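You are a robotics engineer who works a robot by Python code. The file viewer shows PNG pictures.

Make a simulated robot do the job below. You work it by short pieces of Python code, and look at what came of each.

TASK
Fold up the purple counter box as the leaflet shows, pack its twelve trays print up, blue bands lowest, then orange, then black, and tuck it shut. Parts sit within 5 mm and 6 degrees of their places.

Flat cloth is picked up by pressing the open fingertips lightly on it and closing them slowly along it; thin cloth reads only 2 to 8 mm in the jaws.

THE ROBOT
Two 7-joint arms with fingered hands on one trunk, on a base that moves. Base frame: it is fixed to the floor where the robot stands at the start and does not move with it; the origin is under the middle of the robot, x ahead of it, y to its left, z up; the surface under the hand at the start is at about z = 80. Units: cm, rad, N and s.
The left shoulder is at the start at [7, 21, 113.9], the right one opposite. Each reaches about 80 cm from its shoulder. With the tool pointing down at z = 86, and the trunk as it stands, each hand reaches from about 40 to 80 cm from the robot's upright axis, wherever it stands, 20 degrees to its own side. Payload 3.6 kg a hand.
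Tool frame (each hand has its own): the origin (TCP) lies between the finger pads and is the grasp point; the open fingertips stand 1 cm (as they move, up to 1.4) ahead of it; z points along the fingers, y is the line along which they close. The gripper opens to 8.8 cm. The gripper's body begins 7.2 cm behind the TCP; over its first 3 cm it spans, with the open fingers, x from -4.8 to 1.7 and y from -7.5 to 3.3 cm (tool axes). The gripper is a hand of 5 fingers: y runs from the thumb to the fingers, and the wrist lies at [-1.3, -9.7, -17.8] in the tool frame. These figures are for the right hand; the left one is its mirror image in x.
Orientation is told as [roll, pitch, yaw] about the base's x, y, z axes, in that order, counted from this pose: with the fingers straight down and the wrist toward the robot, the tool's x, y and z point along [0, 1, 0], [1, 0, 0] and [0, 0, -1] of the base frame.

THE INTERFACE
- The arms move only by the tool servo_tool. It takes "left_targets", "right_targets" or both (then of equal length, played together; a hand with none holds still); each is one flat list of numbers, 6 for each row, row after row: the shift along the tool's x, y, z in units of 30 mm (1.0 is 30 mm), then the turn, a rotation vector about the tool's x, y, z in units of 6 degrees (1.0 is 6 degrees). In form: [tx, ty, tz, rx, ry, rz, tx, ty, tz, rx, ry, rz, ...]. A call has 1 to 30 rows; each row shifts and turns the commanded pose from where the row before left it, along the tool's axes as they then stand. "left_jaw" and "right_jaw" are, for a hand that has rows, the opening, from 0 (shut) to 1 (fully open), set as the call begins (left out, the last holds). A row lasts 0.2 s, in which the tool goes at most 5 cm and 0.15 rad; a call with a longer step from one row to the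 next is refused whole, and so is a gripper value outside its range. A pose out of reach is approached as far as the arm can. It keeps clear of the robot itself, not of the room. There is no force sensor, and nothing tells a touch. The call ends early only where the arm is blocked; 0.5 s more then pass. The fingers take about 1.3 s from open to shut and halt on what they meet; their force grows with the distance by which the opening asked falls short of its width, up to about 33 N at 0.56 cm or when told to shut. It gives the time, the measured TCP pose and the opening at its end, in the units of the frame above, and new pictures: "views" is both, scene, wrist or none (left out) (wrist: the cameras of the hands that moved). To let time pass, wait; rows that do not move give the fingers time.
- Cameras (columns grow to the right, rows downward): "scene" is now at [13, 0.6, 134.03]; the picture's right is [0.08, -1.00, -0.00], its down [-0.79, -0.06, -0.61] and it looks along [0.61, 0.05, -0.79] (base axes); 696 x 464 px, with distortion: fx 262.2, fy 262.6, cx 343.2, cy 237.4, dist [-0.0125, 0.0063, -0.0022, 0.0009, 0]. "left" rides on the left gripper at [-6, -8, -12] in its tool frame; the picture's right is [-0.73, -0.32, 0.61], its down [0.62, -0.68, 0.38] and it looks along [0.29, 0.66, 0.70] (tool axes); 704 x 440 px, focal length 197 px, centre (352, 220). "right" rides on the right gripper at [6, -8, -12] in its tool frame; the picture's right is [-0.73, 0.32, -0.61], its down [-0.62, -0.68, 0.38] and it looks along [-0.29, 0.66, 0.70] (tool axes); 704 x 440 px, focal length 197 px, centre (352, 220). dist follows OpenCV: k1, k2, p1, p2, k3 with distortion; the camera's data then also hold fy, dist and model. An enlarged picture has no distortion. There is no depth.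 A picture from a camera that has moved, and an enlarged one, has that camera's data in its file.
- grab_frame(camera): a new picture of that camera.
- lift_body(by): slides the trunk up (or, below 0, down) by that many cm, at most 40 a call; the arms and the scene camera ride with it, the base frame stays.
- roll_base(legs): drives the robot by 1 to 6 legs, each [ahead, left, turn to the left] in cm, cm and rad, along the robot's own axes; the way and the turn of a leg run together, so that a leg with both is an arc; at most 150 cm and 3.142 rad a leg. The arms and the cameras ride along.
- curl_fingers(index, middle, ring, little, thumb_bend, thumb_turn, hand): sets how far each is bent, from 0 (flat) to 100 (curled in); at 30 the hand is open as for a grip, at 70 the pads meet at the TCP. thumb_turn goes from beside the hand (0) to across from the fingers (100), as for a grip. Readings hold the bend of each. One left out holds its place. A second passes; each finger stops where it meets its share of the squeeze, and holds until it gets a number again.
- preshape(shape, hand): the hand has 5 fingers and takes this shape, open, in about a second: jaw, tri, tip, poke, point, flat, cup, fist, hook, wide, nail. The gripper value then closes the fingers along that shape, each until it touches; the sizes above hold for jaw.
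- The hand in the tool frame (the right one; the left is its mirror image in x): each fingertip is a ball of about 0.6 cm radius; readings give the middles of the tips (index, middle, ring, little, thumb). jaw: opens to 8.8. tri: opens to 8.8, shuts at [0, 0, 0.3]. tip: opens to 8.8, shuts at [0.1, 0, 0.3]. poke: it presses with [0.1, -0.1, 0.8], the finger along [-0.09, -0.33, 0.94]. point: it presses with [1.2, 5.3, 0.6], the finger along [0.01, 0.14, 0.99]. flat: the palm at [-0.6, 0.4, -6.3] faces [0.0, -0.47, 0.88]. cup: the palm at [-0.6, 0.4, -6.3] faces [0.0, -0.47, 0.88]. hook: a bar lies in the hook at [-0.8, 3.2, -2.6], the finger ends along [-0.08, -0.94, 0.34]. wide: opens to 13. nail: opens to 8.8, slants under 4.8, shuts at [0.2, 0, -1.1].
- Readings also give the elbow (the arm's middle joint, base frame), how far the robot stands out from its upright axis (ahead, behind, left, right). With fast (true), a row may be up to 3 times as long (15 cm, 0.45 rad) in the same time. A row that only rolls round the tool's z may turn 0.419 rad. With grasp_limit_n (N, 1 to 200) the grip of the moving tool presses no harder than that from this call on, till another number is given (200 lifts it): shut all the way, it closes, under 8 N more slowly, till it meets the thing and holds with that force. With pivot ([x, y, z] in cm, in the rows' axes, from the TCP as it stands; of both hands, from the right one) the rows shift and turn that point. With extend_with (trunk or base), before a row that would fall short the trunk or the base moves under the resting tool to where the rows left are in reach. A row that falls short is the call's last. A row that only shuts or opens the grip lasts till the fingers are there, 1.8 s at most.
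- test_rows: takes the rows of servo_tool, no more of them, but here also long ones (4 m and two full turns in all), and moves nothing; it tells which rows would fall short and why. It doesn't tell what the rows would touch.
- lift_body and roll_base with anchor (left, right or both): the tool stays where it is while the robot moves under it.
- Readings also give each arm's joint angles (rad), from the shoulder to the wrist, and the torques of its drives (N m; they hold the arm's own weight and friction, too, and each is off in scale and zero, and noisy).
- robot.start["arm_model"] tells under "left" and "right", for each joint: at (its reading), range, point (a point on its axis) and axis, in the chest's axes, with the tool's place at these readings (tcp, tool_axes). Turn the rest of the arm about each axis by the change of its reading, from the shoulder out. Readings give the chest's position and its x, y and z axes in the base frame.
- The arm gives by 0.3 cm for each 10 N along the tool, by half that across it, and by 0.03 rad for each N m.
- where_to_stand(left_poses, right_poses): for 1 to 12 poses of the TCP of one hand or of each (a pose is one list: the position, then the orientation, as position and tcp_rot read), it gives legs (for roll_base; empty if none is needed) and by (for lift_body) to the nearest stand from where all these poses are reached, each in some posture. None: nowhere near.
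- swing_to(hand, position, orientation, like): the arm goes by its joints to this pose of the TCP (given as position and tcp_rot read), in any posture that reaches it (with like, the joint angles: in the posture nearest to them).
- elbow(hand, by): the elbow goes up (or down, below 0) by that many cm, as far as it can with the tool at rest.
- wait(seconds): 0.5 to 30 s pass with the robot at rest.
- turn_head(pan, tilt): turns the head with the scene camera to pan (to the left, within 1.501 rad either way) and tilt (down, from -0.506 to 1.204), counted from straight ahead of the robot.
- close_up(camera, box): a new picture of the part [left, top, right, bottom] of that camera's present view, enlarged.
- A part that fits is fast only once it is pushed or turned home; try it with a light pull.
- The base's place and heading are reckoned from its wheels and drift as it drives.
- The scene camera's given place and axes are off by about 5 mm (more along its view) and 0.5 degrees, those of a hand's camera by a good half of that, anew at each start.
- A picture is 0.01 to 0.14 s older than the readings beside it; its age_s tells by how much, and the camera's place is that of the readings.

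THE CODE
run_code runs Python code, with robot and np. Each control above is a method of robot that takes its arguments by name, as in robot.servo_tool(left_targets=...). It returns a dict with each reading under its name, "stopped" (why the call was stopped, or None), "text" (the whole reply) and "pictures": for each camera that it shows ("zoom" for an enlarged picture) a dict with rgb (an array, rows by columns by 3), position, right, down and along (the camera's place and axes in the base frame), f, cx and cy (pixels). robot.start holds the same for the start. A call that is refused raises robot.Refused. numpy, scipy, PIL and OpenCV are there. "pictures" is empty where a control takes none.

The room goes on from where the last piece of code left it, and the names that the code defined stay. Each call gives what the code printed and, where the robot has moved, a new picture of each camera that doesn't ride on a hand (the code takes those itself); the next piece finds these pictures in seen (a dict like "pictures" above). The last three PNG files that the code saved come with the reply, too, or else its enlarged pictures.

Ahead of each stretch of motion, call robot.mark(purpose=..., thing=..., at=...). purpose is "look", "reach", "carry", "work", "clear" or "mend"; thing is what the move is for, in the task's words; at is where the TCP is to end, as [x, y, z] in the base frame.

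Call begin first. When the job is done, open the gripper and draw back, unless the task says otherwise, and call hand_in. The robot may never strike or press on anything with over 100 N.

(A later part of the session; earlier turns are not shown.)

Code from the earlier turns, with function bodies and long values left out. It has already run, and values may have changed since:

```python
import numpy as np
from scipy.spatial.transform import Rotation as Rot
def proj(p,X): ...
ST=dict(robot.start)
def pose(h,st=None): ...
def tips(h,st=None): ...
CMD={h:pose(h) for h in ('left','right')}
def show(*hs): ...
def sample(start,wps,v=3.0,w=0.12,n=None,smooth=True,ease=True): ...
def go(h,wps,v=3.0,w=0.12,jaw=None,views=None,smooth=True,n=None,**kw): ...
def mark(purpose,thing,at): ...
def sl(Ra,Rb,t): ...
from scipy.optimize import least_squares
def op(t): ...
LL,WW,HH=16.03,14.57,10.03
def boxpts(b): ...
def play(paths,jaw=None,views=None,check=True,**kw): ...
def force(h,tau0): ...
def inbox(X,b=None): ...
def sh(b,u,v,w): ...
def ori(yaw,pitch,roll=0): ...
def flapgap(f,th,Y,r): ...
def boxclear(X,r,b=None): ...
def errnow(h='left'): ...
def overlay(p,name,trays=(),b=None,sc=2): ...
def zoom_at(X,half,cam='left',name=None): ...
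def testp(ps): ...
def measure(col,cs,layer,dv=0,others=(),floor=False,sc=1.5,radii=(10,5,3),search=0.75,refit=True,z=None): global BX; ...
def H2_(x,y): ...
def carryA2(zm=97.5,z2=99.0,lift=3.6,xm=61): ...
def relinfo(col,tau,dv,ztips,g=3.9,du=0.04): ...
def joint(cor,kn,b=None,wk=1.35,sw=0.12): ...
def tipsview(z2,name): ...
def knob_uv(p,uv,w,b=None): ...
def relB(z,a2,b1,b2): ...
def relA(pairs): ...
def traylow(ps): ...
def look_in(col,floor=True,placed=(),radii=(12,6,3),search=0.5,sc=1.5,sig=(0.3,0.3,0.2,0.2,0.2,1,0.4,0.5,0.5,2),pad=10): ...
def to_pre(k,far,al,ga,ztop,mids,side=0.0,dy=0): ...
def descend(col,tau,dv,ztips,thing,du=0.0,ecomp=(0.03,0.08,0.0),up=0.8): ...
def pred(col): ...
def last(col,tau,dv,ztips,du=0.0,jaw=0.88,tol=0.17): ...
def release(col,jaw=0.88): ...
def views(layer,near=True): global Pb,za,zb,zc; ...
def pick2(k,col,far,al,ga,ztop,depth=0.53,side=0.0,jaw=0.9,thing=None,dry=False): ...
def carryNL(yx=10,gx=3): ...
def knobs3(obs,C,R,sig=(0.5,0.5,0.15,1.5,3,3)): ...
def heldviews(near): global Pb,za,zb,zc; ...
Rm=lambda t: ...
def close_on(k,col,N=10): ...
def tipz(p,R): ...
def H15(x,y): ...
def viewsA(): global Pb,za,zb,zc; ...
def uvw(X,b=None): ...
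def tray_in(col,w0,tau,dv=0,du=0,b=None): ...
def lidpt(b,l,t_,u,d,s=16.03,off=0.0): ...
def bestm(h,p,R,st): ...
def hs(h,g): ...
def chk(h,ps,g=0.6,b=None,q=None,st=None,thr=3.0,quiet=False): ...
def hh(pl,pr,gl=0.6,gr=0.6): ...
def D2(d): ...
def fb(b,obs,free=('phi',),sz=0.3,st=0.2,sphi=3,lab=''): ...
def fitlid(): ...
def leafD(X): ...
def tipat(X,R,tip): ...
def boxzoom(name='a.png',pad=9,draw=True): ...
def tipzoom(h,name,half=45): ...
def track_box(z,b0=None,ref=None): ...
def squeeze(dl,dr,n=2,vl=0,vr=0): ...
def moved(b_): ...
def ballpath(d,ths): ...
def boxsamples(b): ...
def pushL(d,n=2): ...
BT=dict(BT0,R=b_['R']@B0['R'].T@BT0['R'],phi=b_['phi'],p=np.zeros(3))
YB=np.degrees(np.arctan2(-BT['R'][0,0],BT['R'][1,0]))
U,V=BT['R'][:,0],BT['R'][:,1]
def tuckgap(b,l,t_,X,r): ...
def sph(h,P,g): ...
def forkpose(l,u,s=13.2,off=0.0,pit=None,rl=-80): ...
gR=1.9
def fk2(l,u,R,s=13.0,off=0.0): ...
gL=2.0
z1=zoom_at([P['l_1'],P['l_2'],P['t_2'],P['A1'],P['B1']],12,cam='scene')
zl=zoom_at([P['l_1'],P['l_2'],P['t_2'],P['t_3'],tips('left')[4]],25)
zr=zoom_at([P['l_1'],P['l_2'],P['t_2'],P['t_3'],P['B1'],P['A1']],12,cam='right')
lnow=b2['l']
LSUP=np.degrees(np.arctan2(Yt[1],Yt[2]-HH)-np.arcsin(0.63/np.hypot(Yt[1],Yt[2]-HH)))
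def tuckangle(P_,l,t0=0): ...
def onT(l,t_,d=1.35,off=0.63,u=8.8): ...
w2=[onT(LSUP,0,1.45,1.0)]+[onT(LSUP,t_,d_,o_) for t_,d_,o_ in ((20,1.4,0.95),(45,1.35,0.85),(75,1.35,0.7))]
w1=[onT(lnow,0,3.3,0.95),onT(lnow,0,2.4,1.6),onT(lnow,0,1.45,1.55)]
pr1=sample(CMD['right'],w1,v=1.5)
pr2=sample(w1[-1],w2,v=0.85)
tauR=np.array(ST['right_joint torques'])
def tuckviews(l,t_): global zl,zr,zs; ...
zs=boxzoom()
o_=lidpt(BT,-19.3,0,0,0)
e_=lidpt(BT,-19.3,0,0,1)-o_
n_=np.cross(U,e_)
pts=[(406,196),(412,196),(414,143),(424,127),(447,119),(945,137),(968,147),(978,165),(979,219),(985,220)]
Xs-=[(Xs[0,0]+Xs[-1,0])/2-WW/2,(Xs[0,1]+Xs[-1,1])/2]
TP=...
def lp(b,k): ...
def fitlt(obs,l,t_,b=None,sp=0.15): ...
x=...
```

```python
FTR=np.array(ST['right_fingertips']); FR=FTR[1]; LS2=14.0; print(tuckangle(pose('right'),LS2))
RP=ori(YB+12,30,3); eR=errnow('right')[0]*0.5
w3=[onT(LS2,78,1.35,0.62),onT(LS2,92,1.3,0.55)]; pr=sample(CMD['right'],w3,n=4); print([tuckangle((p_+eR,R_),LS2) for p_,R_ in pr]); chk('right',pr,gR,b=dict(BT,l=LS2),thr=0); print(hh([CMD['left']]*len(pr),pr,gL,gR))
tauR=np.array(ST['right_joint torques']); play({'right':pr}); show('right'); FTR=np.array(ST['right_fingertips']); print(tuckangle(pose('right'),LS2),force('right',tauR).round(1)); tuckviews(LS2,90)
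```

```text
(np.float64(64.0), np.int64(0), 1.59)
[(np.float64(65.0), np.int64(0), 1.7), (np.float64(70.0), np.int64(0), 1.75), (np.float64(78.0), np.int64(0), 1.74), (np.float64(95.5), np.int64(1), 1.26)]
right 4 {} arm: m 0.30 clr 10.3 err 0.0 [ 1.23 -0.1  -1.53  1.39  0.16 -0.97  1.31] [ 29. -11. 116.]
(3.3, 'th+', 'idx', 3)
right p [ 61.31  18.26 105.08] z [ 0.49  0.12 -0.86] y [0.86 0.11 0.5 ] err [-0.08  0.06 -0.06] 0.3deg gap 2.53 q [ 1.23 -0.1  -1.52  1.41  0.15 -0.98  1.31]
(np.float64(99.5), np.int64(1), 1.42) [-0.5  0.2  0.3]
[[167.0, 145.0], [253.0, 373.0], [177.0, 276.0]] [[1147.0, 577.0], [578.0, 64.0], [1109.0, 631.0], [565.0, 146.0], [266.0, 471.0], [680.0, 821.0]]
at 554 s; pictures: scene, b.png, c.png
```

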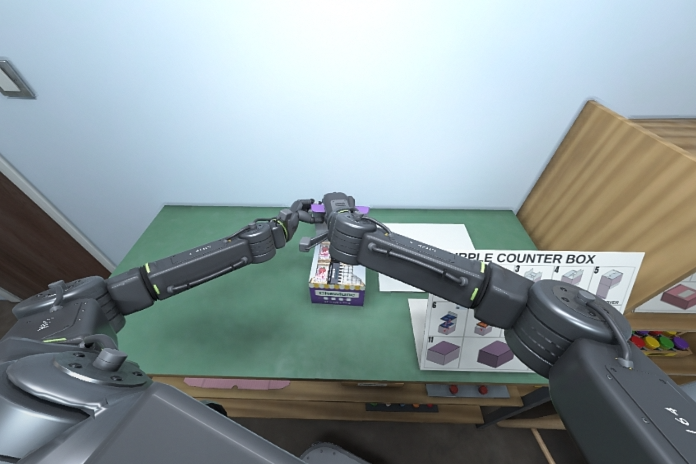

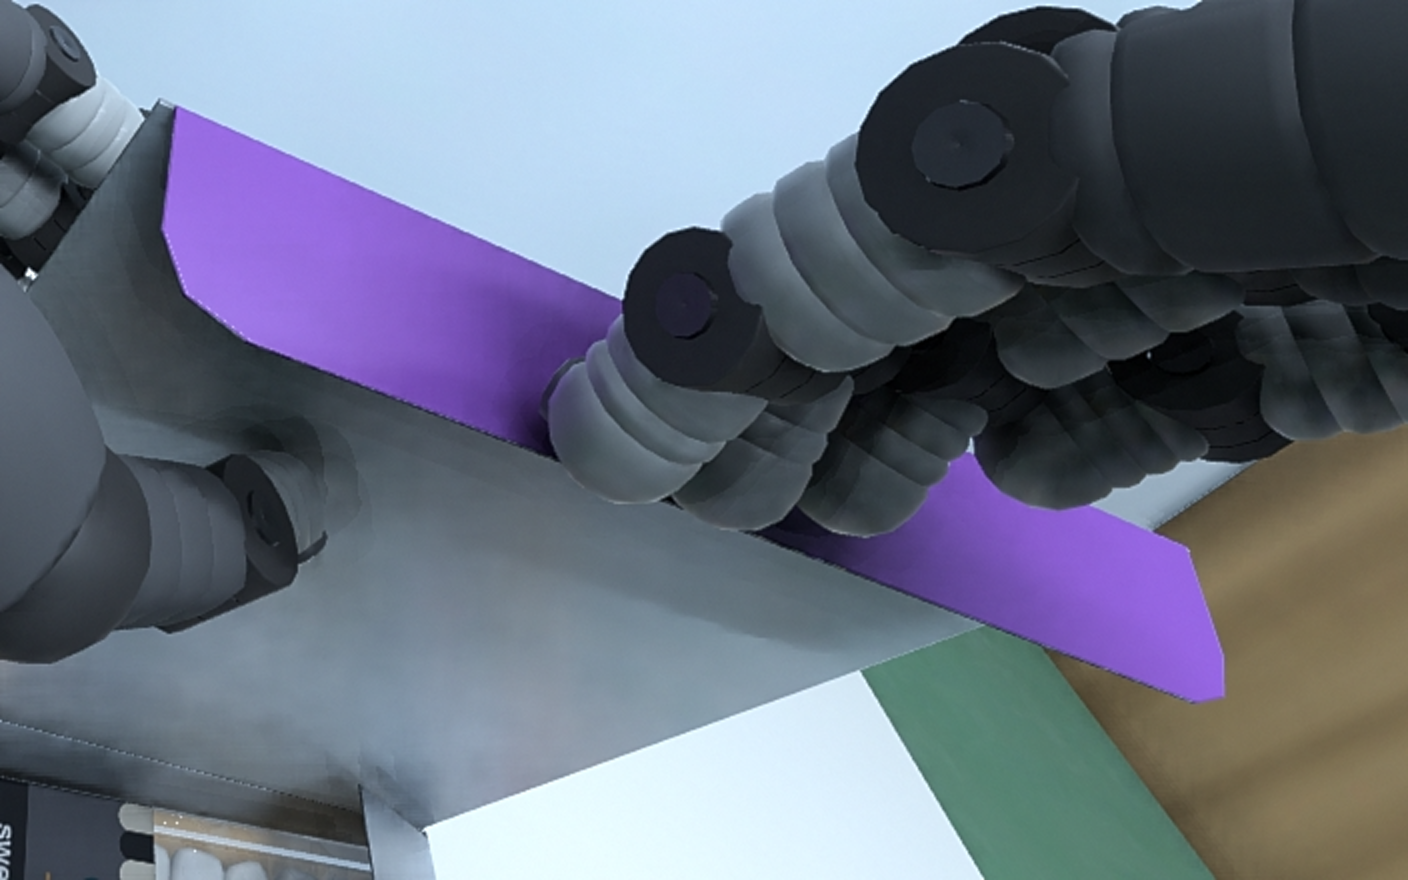

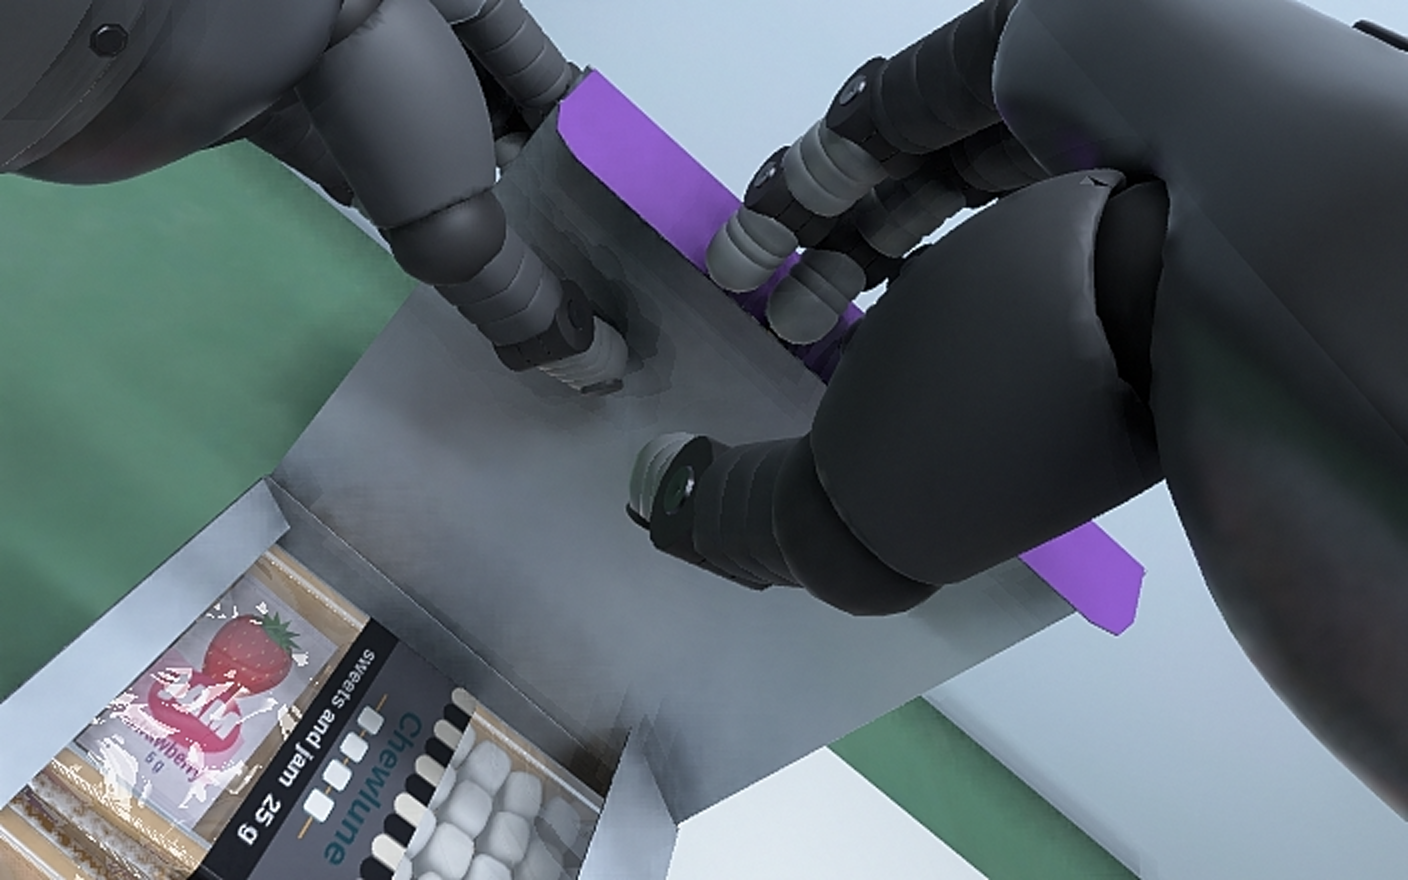

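```python
TP.update(b=(WW-0.27,1.36),c=(WW-0.56,1.79),d=(WW-1.14,2.01),e=(1.14,2.01),f=(0.56,1.79),g=(0.27,1.36))
x=fitlt([(zl,dict(a=(177,106),b=(163,231),c=(184,293),d=(247,342),h=(1189,548),g=(1224,655),f=(1224,696),e=(1196,702),A1=(424,829)))],14,90)
x=fitlt([(zr,dict(a=(593,68),b=(559,101),c=(559,128),d=(577,158),h=(1143,571),f=(1119,635),g=(1133,621),B1=(268,477),A1=(678,823)))],14,90)
print({k:(proj(zr,lp(dict(BT,l=x[0],t=x[1],p=BT['p']+x[2:]),k))[0]*2).round(0).tolist() for k in TP})
```

```text
l 12.8+-0.1 t 100.9+-0.9 [0.02 0.05 0.15] [ 2.2  2.4 -0.5  3.1 -0.2 -0.2 -3.3 -1.6 -0.4 -1.1  0.8  2.5 -0.4 -1.4  0.6 -0.3  7.2 -0. ]
l 12.5+-0.2 t 99.0+-1.8 [ 0.01 -0.13 -0.1 ] [ 0.6  1.2 -0.9  2.1 -1.3 -0.2 -1.  -0.8 -0.1 -3.2  0.6 -1.7  0.5  0.4  0.5 -0.2  1.8  1.5]
{'l_2': [588.0, 64.0], 'l_1': [1148.0, 569.0], 'a': [594.0, 70.0], 'b': [557.0, 105.0], 'c': [556.0, 127.0], 'd': [574.0, 156.0], 'e': [1095.0, 621.0], 'f': [1120.0, 631.0], 'g': [1133.0, 621.0], 'h': [1142.0, 564.0]}
at 554 s; pictures: none, as the robot has not moved
```

```python
p,R=CMD['right']; mark('clear','tuck',p+[1.2,0,2.0]); go('right',[(p+[0.1,0,1.0],R),(p+[1.2,0,2.0],R)],n=3); tuckviews(12,90); print(ST['time'])
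```

```text
[[173.0, 147.0], [261.0, 359.0], [186.0, 267.0]] [[1153.0, 581.0], [569.0, 62.0], [1110.0, 645.0], [551.0, 152.0], [259.0, 463.0], [687.0, 822.0]]
555.6
at 556 s; pictures: scene, b.png, c.png
```

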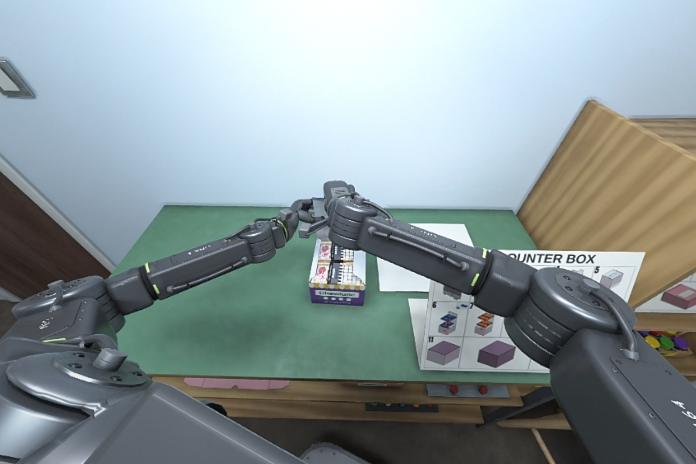

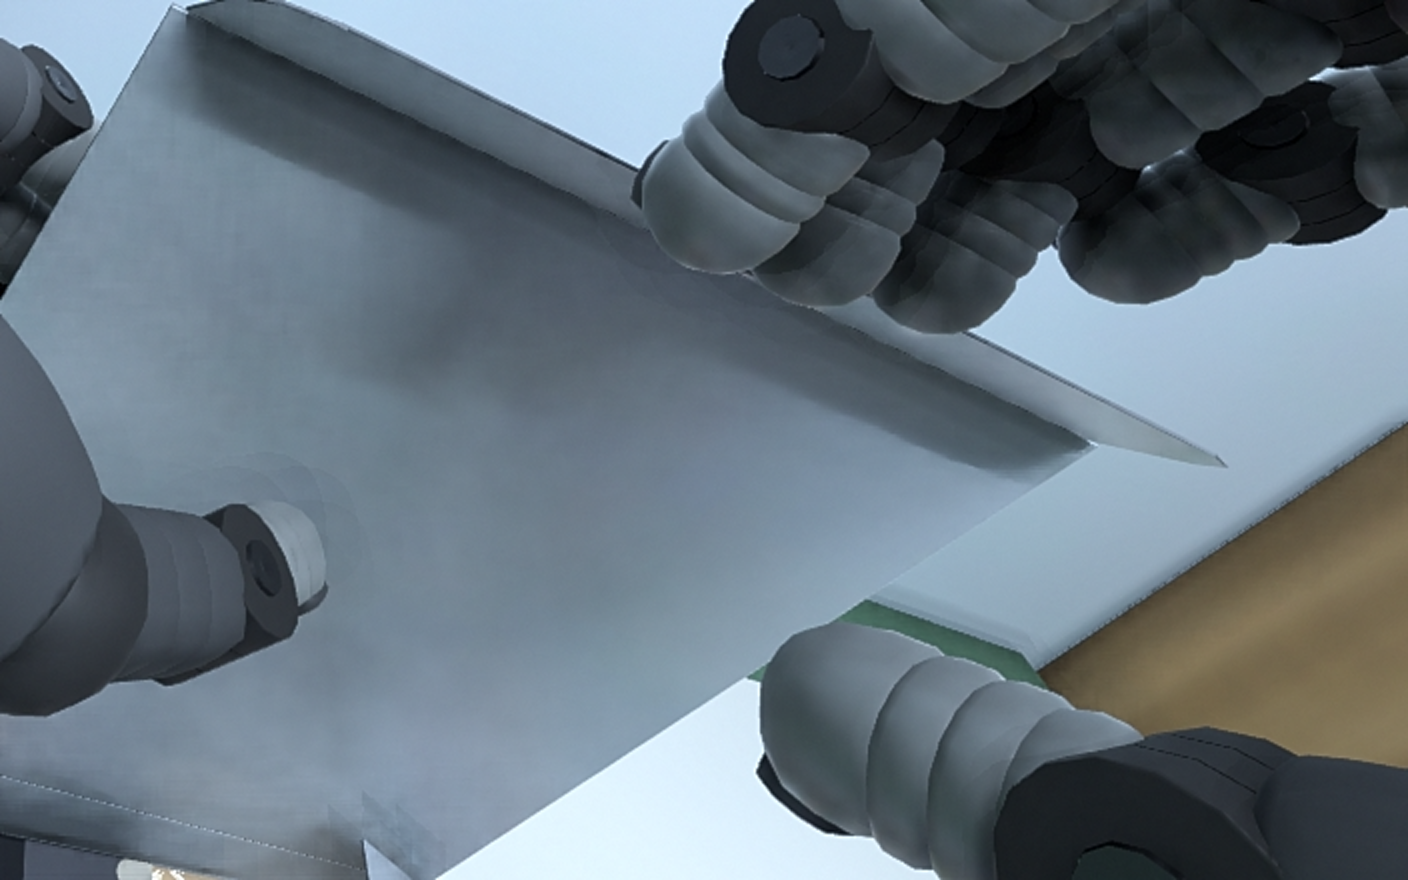

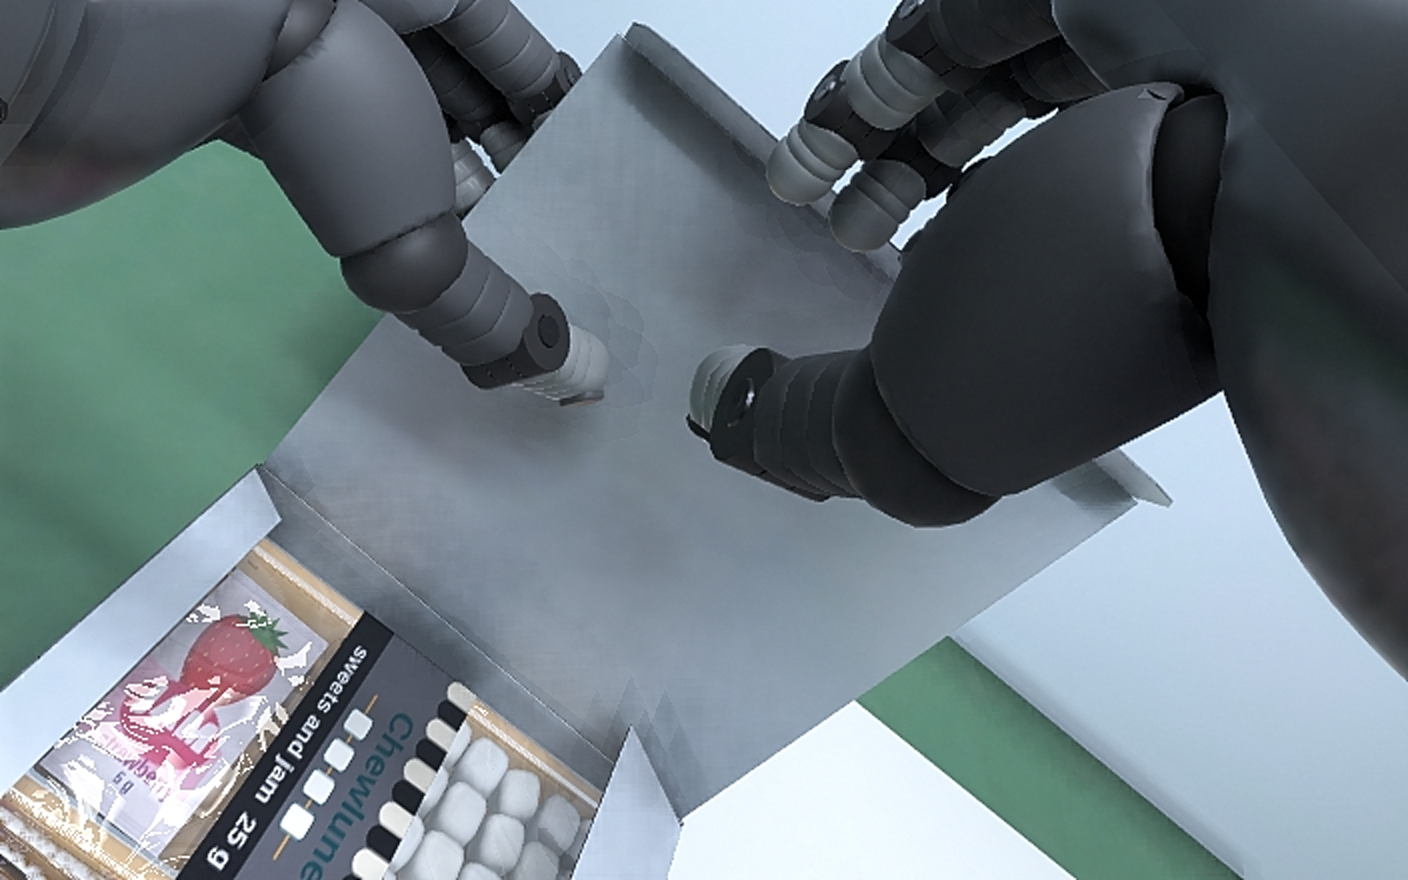

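```python
x=fitlt([(zl,dict(l_2=(172,5),a=(187,12),d=(349,29),l_1=(1098,446),f=(1227,466))),(zr,dict(l_2=(618,35),l_1=(1137,502),B1=(261,466),A1=(681,822),c=(637,23),f=(1172,503)))],4,50)
b=dict(BT,l=x[0],t=x[1]); print({k:(proj(zl,lp(dict(b,p=BT['p']+x[2:5]),k))[0]*2).round(0).tolist() for k in TP}); print({k:(proj(zr,lp(dict(b,p=BT['p']+x[5:8]),k))[0]*2).round(0).tolist() for k in TP})
print(np.round([uvw(X,BT) for X in tips('right')],2).tolist(),np.round([uvw(X,BT) for X in tips('left')],2).tolist()); print(inbox(lp(b,'e'),BT))
```

```text
l 4.2+-0.2 t 51.6+-1.0 [ 0.    0.13  0.13  0.11  0.   -0.21] [ 1.   1.7 -0.3  1.1 -5.7 -0.2  2.  -1.7  0.1 -1.1 -1.6 -1.7  0.9 -0.5 -1.4 -0.3  1.3  0.   1.5  2.2 -0.6  0.4]
{'l_2': [173.0, 8.0], 'l_1': [1101.0, 442.0], 'a': [186.0, 14.0], 'b': [232.0, -2.0], 'c': [274.0, 5.0], 'd': [337.0, 28.0], 'e': [1216.0, 453.0], 'f': [1227.0, 463.0], 'g': [1202.0, 462.0], 'h': [1094.0, 439.0]}
{'l_2': [614.0, 31.0], 'l_1': [1138.0, 500.0], 'a': [620.0, 36.0], 'b': [626.0, 22.0], 'c': [639.0, 27.0], 'd': [664.0, 46.0], 'e': [1155.0, 486.0], 'f': [1170.0, 503.0], 'g': [1168.0, 508.0], 'h': [1133.0, 496.0]}
[[10.43, 4.35, 27.71], [9.02, 3.98, 27.61], [7.57, 3.71, 27.86], [6.32, 3.82, 28.77], [9.13, 7.56, 25.89]] [[12.17, -0.65, 21.74], [12.64, -0.48, 20.3], [13.35, -0.41, 19.2], [14.72, 0.01, 18.32], [10.78, 3.08, 21.09]]
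[ 1.14  2.83 27.12]
at 556 s; pictures: none, as the robot has not moved
```

```python
BT['l']=4.2; BT['t']=52
camL=np.array([-6,-8,-12.]); ax=np.array([[-0.73,-0.32,0.61],[0.62,-0.68,0.38],[0.29,0.66,0.70]])
tgt=np.array([sh(BT,WW,LL,HH),sh(BT,WW,LL,HH+4),sh(BT,WW,LL-3,HH+3),sh(BT,0,LL,HH),sh(BT,WW,LL,HH-2)]); cp=sh(BT,WW+11,LL+0.2,HH+1.6); out=[]
for yw in range(-70,11,15):
  for pit in range(10,61,12):
    for rl in range(-60,21,15):
        R=ori(YB+yw,pit,rl); p=cp-R@camL; D=(tgt-cp)@R@ax.T; uv=D[:,:2]/D[:,2:]*197
        if D[:,2].min()<1 or np.abs(uv[:,0]).max()>300 or np.abs(uv[:,1]).max()>190: continue
        X,r,Nm=sph('left',(p,R),gL); c=boxclear(X,r,dict(BT,l=80)); cb=min(v[0] for v in c.values()); tb=(X[:,2]-r).min()-80
        Yc=inbox(X,BT)
        if cb<2.5 or tb<2.5 or Yc[:,0].min()<WW+2: continue
        out.append((np.degrees(Rot.from_matrix(R@CMD['left'][1].T).magnitude()),yw,pit,rl,p,R,cb,tb,np.abs(uv).max(0)))
out.sort(key=lambda a:a[0]); p0,R0=CMD['left']
for a in out[:10]:
    ps=sample(CMD['left'],[(p0+4.5*U+1.3*V,R0),(p0+8.5*U+2*V+[0,0,-3],sl(R0,a[5],0.35)),(a[4],a[5])],v=3,w=0.13); o=chk('left',ps,gL,quiet=True)
    print(round(a[0]),a[1:4],a[4].round(1),'box %.1f table %.1f'%a[6:8],a[8].round(0),len(ps),'m %.2f err %.1f'%(min(x['m'] for x in o),max(x['err'] for x in o)),o[-1]['q'].round(2),'q6',round(max(x['q'][5] for x in o),2))
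```

```text
at 556 s; pictures: none, as the robot has not moved
```

```python
out=[]
for du,dw in ((11,1.6),(15,2.0),(19,2.5),(15,4),(19,5)):
 cp=sh(BT,WW+du,LL+0.2,HH+dw)
 for yw in range(-90,11,12):
  for pit in range(10,81,10):
    for rl in range(-60,41,12):
        R=ori(YB+yw,pit,rl); p=cp-R@camL; D=(tgt-cp)@R@ax.T; uv=D[:,:2]/D[:,2:]*197
        if D[:,2].min()<1 or np.abs(uv[:,0]).max()>320 or np.abs(uv[:,1]).max()>200: continue
        X,r,Nm=sph('left',(p,R),gL); tb=(X[:,2]-r).min()-80; Yc=inbox(X,BT); cb=(Yc[:,0]-r).min()-WW
        if cb<2.0 or tb<2.0: continue
        out.append((np.degrees(Rot.from_matrix(R@CMD['left'][1].T).magnitude()),yw,pit,rl,p,R,cb,tb,np.abs(uv).max(0),du,dw))
out.sort(key=lambda a:a[0]); print(len(out)); seen_=set()
for a in out:
    if sum(1 for s_ in seen_ if s_[:2]==a[9:11])>=3: continue
    seen_.add(a[9:11]+a[1:4])
    ps=sample(CMD['left'],[(p0+4.5*U+1.3*V,R0),(p0+8.5*U+2*V+[0,0,-3],sl(R0,a[5],0.35)),(a[4],a[5])],v=3,w=0.13); o=chk('left',ps,gL,quiet=True)
    print(a[9:11],round(a[0]),a[1:4],a[4].round(1),'box %.1f table %.1f'%a[6:8],a[8].round(0),len(ps),'m %.2f err %.1f'%(min(x['m'] for x in o),max(x['err'] for x in o)),o[-1]['q'].round(2),'q6',round(max(x['q'][5] for x in o),2))
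```

```text
503
(19, 5) 29 (-6, 10, -60) [62.8 34.  85.5] box 9.4 table 2.7 [287.  72.] 10 m 0.29 err 0.0 [ 0.09  0.87 -0.3   1.03 -0.53  0.8   2.3 ] q6 0.8
(15, 4) 32 (-6, 20, -60) [63.9 29.7 86.3] box 5.2 table 4.0 [297.  97.] 9 m 0.29 err 0.0 [ 0.1   0.72 -0.17  1.05 -0.63  0.79  2.17] q6 0.79
(19, 5) 32 (-6, 20, -60) [64.3 33.7 87.3] box 9.2 table 5.0 [286.  90.] 9 m 0.29 err 0.0 [ 0.1   0.77 -0.13  0.99 -0.61  0.88  2.17] q6 0.88
(15, 2.0) 38 (-6, 30, -60) [65.1 29.5 86.4] box 5.1 table 3.3 [313.  81.] 9 m 0.29 err 0.0 [ 0.17  0.6  -0.02  0.9  -0.69  0.95  1.97] q6 0.95
(19, 2.5) 38 (-6, 30, -60) [65.4 33.5 86.9] box 9.1 table 3.8 [307.  73.] 9 m 0.29 err 0.0 [ 0.2   0.65  0.    0.8  -0.67  1.06  1.97] q6 1.06
(15, 4) 38 (-6, 30, -60) [65.1 29.5 88.4] box 5.1 table 5.3 [293. 118.] 8 m 0.29 err 0.0 [ 0.13  0.63 -0.01  1.02 -0.7   0.89  2.04] q6 0.89
(19, 5) 38 (-6, 30, -60) [65.4 33.5 89.4] box 9.1 table 6.3 [288. 110.] 8 m 0.29 err 0.0 [ 0.13  0.69  0.02  0.95 -0.67  0.98  2.05] q6 0.98
(15, 2.0) 43 (-18, 20, -60) [61.8 27.9 84.3] box 2.9 table 2.0 [222.  69.] 10 m 0.29 err 0.0 [ 0.26  0.7  -0.31  0.83 -0.63  1.04  2.09] q6 1.04
(19, 2.5) 43 (-18, 20, -60) [62.1 31.9 84.8] box 6.9 table 2.5 [214.  52.] 10 m 0.25 err 0.0 [ 0.29  0.73 -0.29  0.72 -0.63  1.16  2.07] q6 1.16
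(15, 4) 43 (-18, 20, -60) [61.8 27.9 86.3] box 2.9 table 4.0 [200.  61.] 9 m 0.29 err 0.0 [ 0.21  0.75 -0.3   0.96 -0.63  0.99  2.15] q6 0.99
(15, 2.0) 45 (-6, 40, -60) [65.9 29.4 88.7] box 5.1 table 3.4 [296.  96.] 9 m 0.29 err 0.0 [ 0.21  0.54  0.1   0.87 -0.72  1.06  1.83] q6 1.06
(19, 2.5) 45 (-6, 40, -60) [66.2 33.4 89.2] box 9.1 table 3.9 [296.  86.] 9 m 0.25 err 0.0 [ 0.24  0.59  0.12  0.76 -0.71  1.16  1.83] q6 1.16
at 556 s; pictures: none, as the robot has not moved
```

```python
RW=ori(YB-14,36,-52); cp=sh(BT,WW+15,LL+0.2,HH+2.4); PW=(cp-RW@camL,RW); D=(tgt-cp)@RW@ax.T; print((D[:,:2]/D[:,2:]*197).round(0).tolist(),PW[0])
plw=sample(CMD['left'],[(p0+4.5*U+1.3*V,R0),(p0+8.5*U+2*V+[0,0,-3],sl(R0,RW,0.35)),PW],v=2.6,w=0.12); o=chk('left',plw,gL,thr=6); print(np.array([x['q'] for x in o]).round(2)); print(testp(plw))
gR=2.45; FRm=np.array([-0.88,gR,0.33]); THm=np.array([-0.05,-gR,0.2])
def onL(l,s,P,yw,rl=0,u=6.8,off=0.63): return tipat(lidpt(BT,l,0,u,0,s=s,off=off),ori(YB+yw,P,rl),FRm)
def lidframe(X,l):
    Y=inbox(X,BT); a=np.radians(l); return np.array([Y[0],Y[1]*np.sin(a)+(Y[2]-HH)*np.cos(a),-Y[1]*np.cos(a)+(Y[2]-HH)*np.sin(a)])
def lidpush(P_,l0,t_=52):
    X,r,Nm=sph('right',P_,gR); Y=inbox(X,BT); f=np.array([n[:2] not in ('th','ca','wr','cu') for n in Nm])
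    for l in np.arange(l0,95,0.25):
        g1,i,n1=flapgap('l',l,Y[f],r[f]); g2=tuckgap(BT,l,t_,X[f],r[f])
        if g1>-0.01 and g2[0]>-0.01 and n1<0.0: break
    th=~f; return l,np.array(Nm)[f][i],round(float(g1),2),round(float(min(flapgap('l',l,Y[th],r[th])[0],tuckgap(BT,l,t_,X[th],r[th])[0])),2),lidframe(P_[0]+P_[1]@THm,l).round(1)
wA=[tipat(sh(BT,8.6,2.6,28.7),ori(YB+13,28,3),FRm),tipat(sh(BT,8.2,0.2,27.9),ori(YB+14,25,3),FRm),onL(4.2,15.4,22,14,2,u=7.8,off=1.7)]
wB=[onL(l,s,P,yw,0,u=u_) for l,s,P,yw,u_ in ((12,15.2,20,14,7.6),(30,15.0,17,13,7.2),(50,14.9,14,12,6.8),(66,14.9,11,12,6.5),(76,14.7,8,12,6.3))]
prA=sample(CMD['right'],wA,v=1.6); prB=sample(wA[-1],wB,v=2.2); o=chk('right',prA+prB,gR,b=dict(BT,l=85),thr=5); print([(round(float(np.linalg.norm(x['W']-x['S'])),1),round(float(x['m']),2)) for x in o])
print([(round(float(tuckgap(BT,4.2,52,*sph('right',P_,gR)[:2])[0]),2),round(float(boxclear(*sph('right',P_,gR)[:2],BT)['l'][0]),2)) for P_ in prA])
l=4.2
for P_ in prB: a=lidpush(P_,l); l=a[0]; print(a)
```

```text
[[257.0, 15.0], [272.0, -74.0], [180.0, -45.0], [265.0, -10.0], [250.0, 55.0]] [65.18 29.3  87.41]
left 10 {'N': (4.68, 'idx', 9), 'Kw': (5.5, 'idx', 8), 'n': (4.75, 'idx', 8), 'l': (0.04, 'ring', 0), 'table': (4.25, 'wrist', 9)} arm: m 0.30 clr 10.0 err 0.0 [ 0.19  0.62 -0.03  0.92 -0.72  0.99  1.87] [ 30.  47. 102.]
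[[ 0.27  1.09 -0.6   1.81 -0.2  -0.32  2.62]
 [ 0.16  1.14 -0.5   1.82 -0.25 -0.27  2.68]
 [ 0.02  1.12 -0.35  1.78 -0.37 -0.13  2.71]
 [-0.07  1.03 -0.2   1.68 -0.51  0.07  2.65]
 [-0.08  0.92 -0.11  1.58 -0.59  0.25  2.54]
 [-0.05  0.83 -0.06  1.47 -0.64  0.43  2.41]
 [ 0.    0.75 -0.03  1.34 -0.68  0.6   2.26]
 [ 0.07  0.68 -0.02  1.18 -0.7   0.77  2.09]
 [ 0.15  0.64 -0.02  1.01 -0.71  0.92  1.94]
 [ 0.19  0.62 -0.03  0.92 -0.72  0.99  1.87]]
every row is in reach
right 16 {'Fw': (3.92, 'idx', 15), 'w': (2.17, 'ring', 15), 'l': (2.29, 'mid', 15)} arm: m 0.19 clr 10.1 err 0.0 [ 1.17 -0.03 -1.66  1.55  0.43 -1.17  1.27] [ 27. -13. 114.]
[(50.6, 0.28), (51.7, 0.27), (52.9, 0.24), (54.1, 0.21), (54.8, 0.19), (55.0, 0.19), (54.1, 0.21), (52.5, 0.25), (50.9, 0.28), (49.5, 0.31), (48.3, 0.3), (47.3, 0.26), (46.6, 0.24), (46.3, 0.23), (46.5, 0.24), (46.8, 0.25)]
[(0.69, 2.54), (1.04, 2.13), (1.35, 1.65), (1.15, 1.15), (0.74, 0.74), (0.82, 0.74)]
(np.float64(5.95), np.str_('idx'), 0.02, 2.55, array([ 7.4, 14.2, -3.9]))
(np.float64(13.95), np.str_('idx'), 0.0, 2.22, array([ 7.3, 14.8, -4. ]))
(np.float64(22.2), np.str_('idx'), 0.03, 1.85, array([ 7.1, 15.5, -4. ]))
(np.float64(30.45), np.str_('idx'), 0.05, 1.5, array([ 7. , 16.3, -3.9]))
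(np.float64(38.7), np.str_('idx'), 0.05, 1.25, array([ 6.8, 17. , -3.7]))
(np.float64(46.95), np.str_('idx'), 0.04, 1.09, array([ 6.7, 17.7, -3.3]))
(np.float64(55.2), np.str_('idx'), 0.01, 1.01, array([ 6.5, 18.3, -2.8]))
(np.float64(63.7), np.str_('idx'), 0.05, 1.13, array([ 6.4, 18.9, -2.2]))
(np.float64(72.2), np.str_('idx'), 0.03, 1.38, array([ 6.2, 19.3, -1.5]))
(np.float64(75.95), np.str_('mid'), -0.01, 1.51, array([ 6.1, 19.4, -1.1]))
at 556 s; pictures: scene
```

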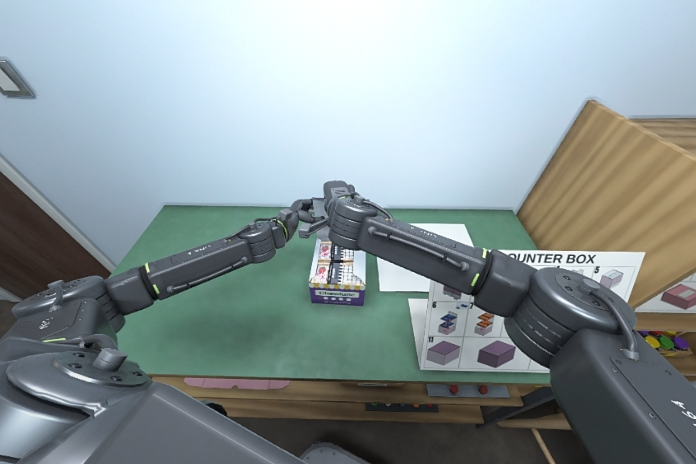

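```python
def aboutH(P_,dl,fr=1.0):
    c=sh(BT,0,0,HH); Q=Rot.from_rotvec(-np.radians(dl)*U).as_matrix(); Q2=Rot.from_rotvec(-np.radians(dl*fr)*U).as_matrix(); return (c+Q@(P_[0]-c),Q2@P_[1])
F0=CMD['left']; print(inbox(aboutH(F0,18)[0],BT))
pl=sample(F0,[aboutH(F0,d_) for d_ in (6,12,18.3)],n=6); o=chk('left',pl,gL,b=dict(BT,l=22.5)); print(o[-1]['q'].round(2))
p,R=CMD['right']; R5=(p+[0,0,1.3],ori(YB+13,24,2)); pr=sample(CMD['right'],[R5],n=2); pr=pr+[pr[-1]]*5; pl=[F0]+pl
print([round(float(tuckgap(BT,l,52,*sph('right',R5,gR)[:2])[0]),2) for l in (4,8,12,16,20,24)],hh(pl,pr,gL,gR))
mark('work','lid',pl[-1][0]); play({'left':pl,'right':pr},jaw={'right':0.42}); show('left')
def flapview(l):
    global zl,zr,zs
    P=boxpts(dict(BT,l=l)); zr=zoom_at([P['w_3'],P['A1'],P['B1'],P['w_2'],P['l_1'],P['l_2']],10,cam='right'); overlay(zr,'c.png',[],dict(BT,l=l),sc=2); zl=zoom_at([P['w_3'],P['A1'],sh(BT,3,6,HH)],18); overlay(zl,'b.png',[],dict(BT,l=l),sc=2); zs=boxzoom()
flapview(22.5)
```

```text
[11.7   4.69 20.31]
left 6 {'l': (-0.77, 'th+', 0)} arm: m 0.36 clr 8.7 err 0.0 [-0.07  0.62 -0.11  1.79 -0.83 -0.06  2.59] [ 24.  49. 101.]
[-0.07  0.62 -0.11  1.79 -0.83 -0.06  2.59]
[1.38, 1.51, 2.19, 1.53, 1.04, 1.41] (5.3, 'cam', 'cam', 0)
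left p [ 63.95  20.32 100.25] z [ 0.39 -0.9  -0.21] y [0.89 0.3  0.34] err [-0.21 -0.01 -0.12] 0.0deg gap 2.7 q [-0.08  0.61 -0.1   1.81 -0.7  -0.06  2.46]
at 559 s; pictures: scene, c.png, b.png, a.png
```

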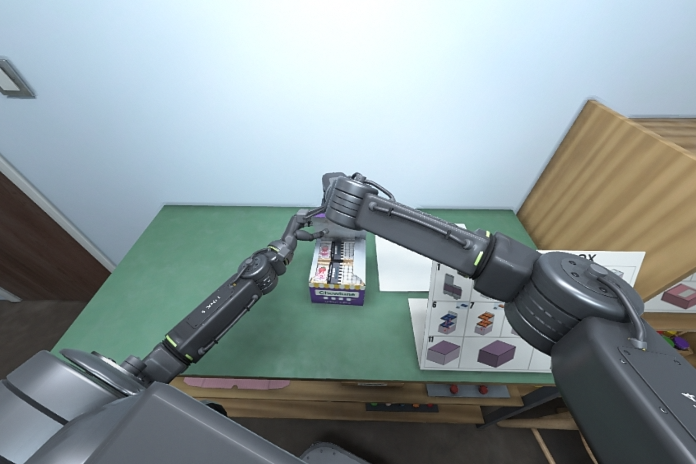

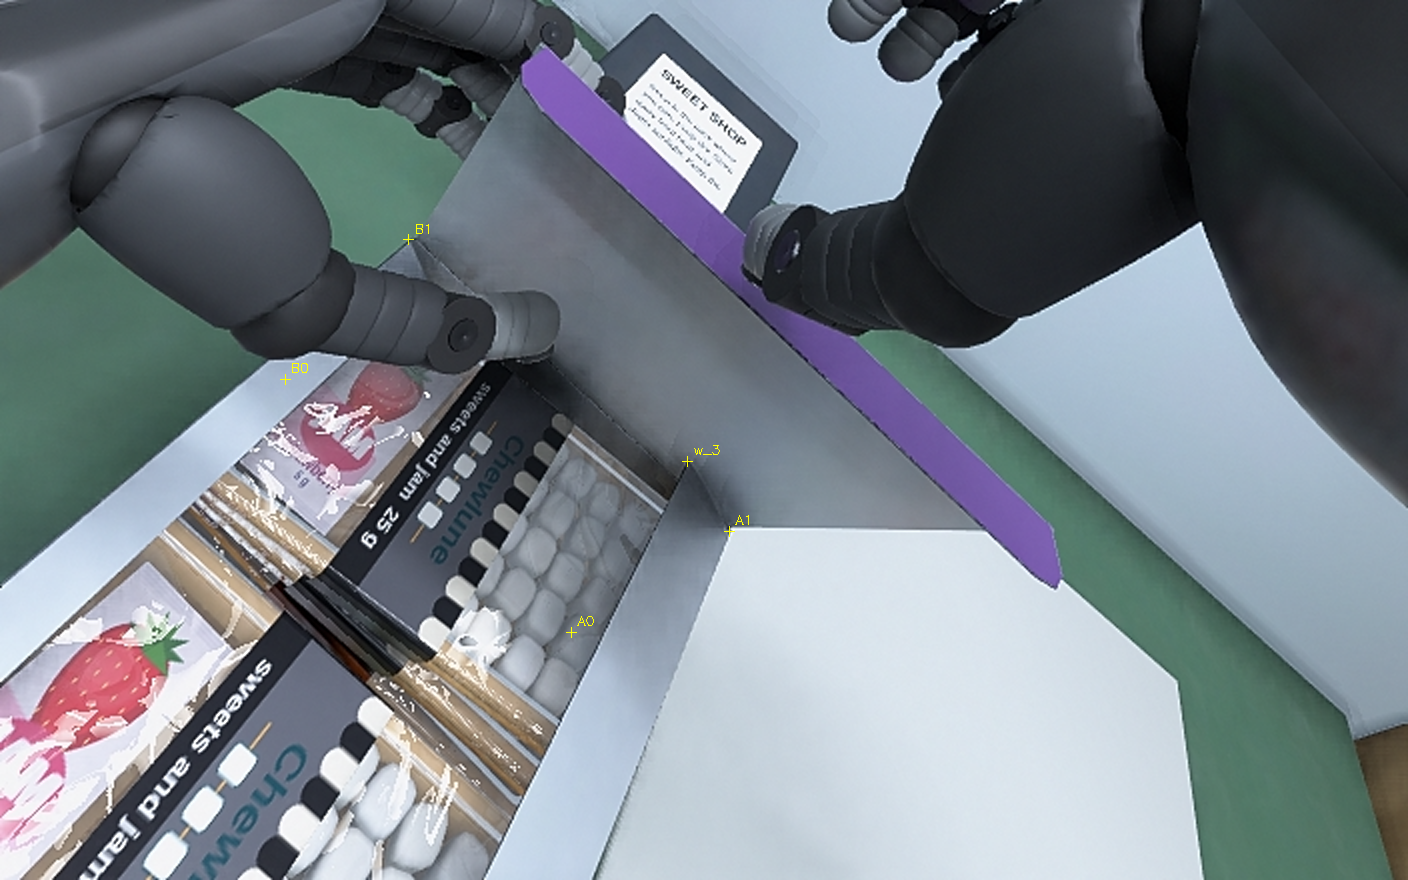

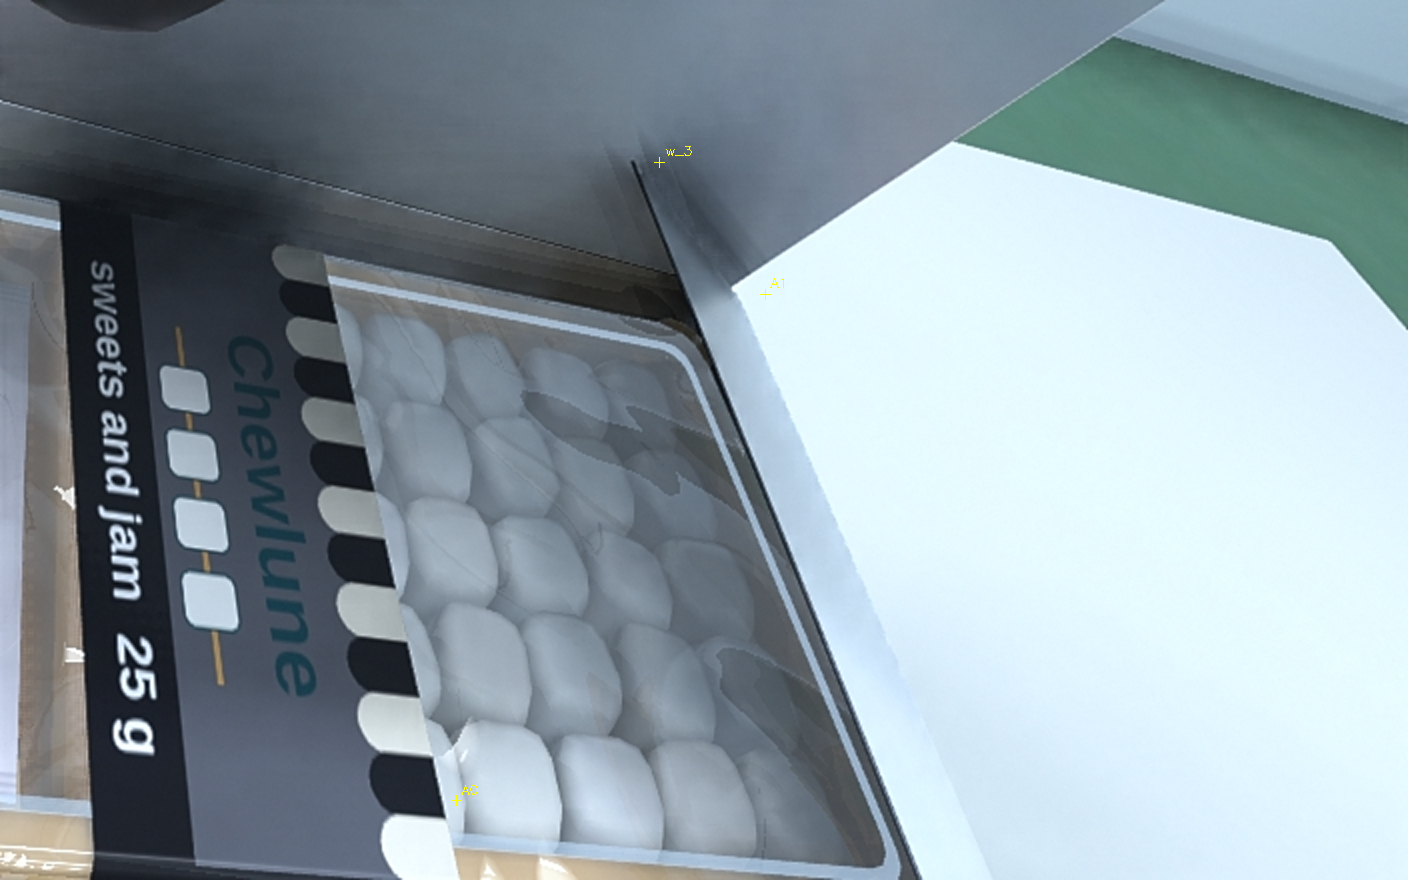

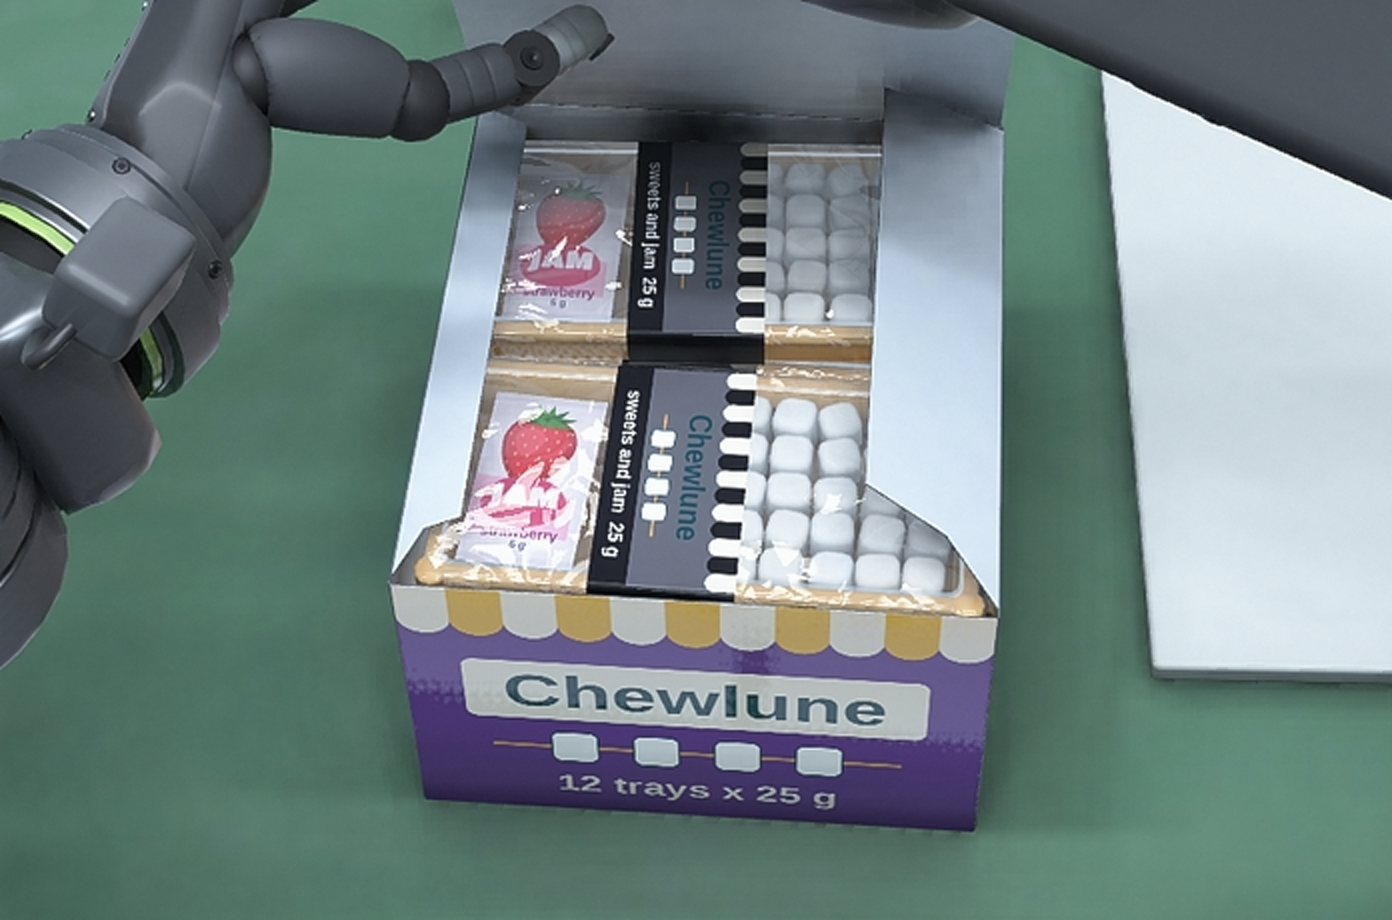

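```python
x=fitlt([(zr,dict(a=(546,46),b=(522,64),d=(541,110),h=(1052,524),f=(1058,588),g=(1061,575),B1=(410,242),A1=(727,529),w_3=(686,463)))],23,52)
b=dict(BT,l=x[0],t=x[1],p=BT['p']+x[2:5]); print({k:(proj(zr,lp(b,k))[0]*2).round(0).tolist() for k in TP})
print(lidframe(boxpts(BT)['w_3'],x[0]))
z3=zoom_at([boxpts(BT)['w_3']],14); overlay(z3,'b.png',[],None,sc=2); z4=zoom_at([boxpts(BT)['w_3']],14,cam='right'); overlay(z4,'c.png',[],None,sc=2)
```

```text
l 21.8+-0.2 t 51.0+-1.4 [ 0.03 -0.11 -0.1 ] [ 0.   0.3 -1.7  0.6 -0.7 -0.5 -0.3 -0.9  0.  -1.4  1.4  0.3  0.1  0.2  1.6  1.8  1.1  0. ]
{'l_2': [540.0, 41.0], 'l_1': [1056.0, 526.0], 'a': [546.0, 46.0], 'b': [518.0, 65.0], 'c': [520.0, 82.0], 'd': [539.0, 108.0], 'e': [1038.0, 574.0], 'f': [1058.0, 585.0], 'g': [1063.0, 575.0], 'h': [1051.0, 522.0]}
[3.28 2.36 0.06]
at 559 s; pictures: b.png, c.png
```

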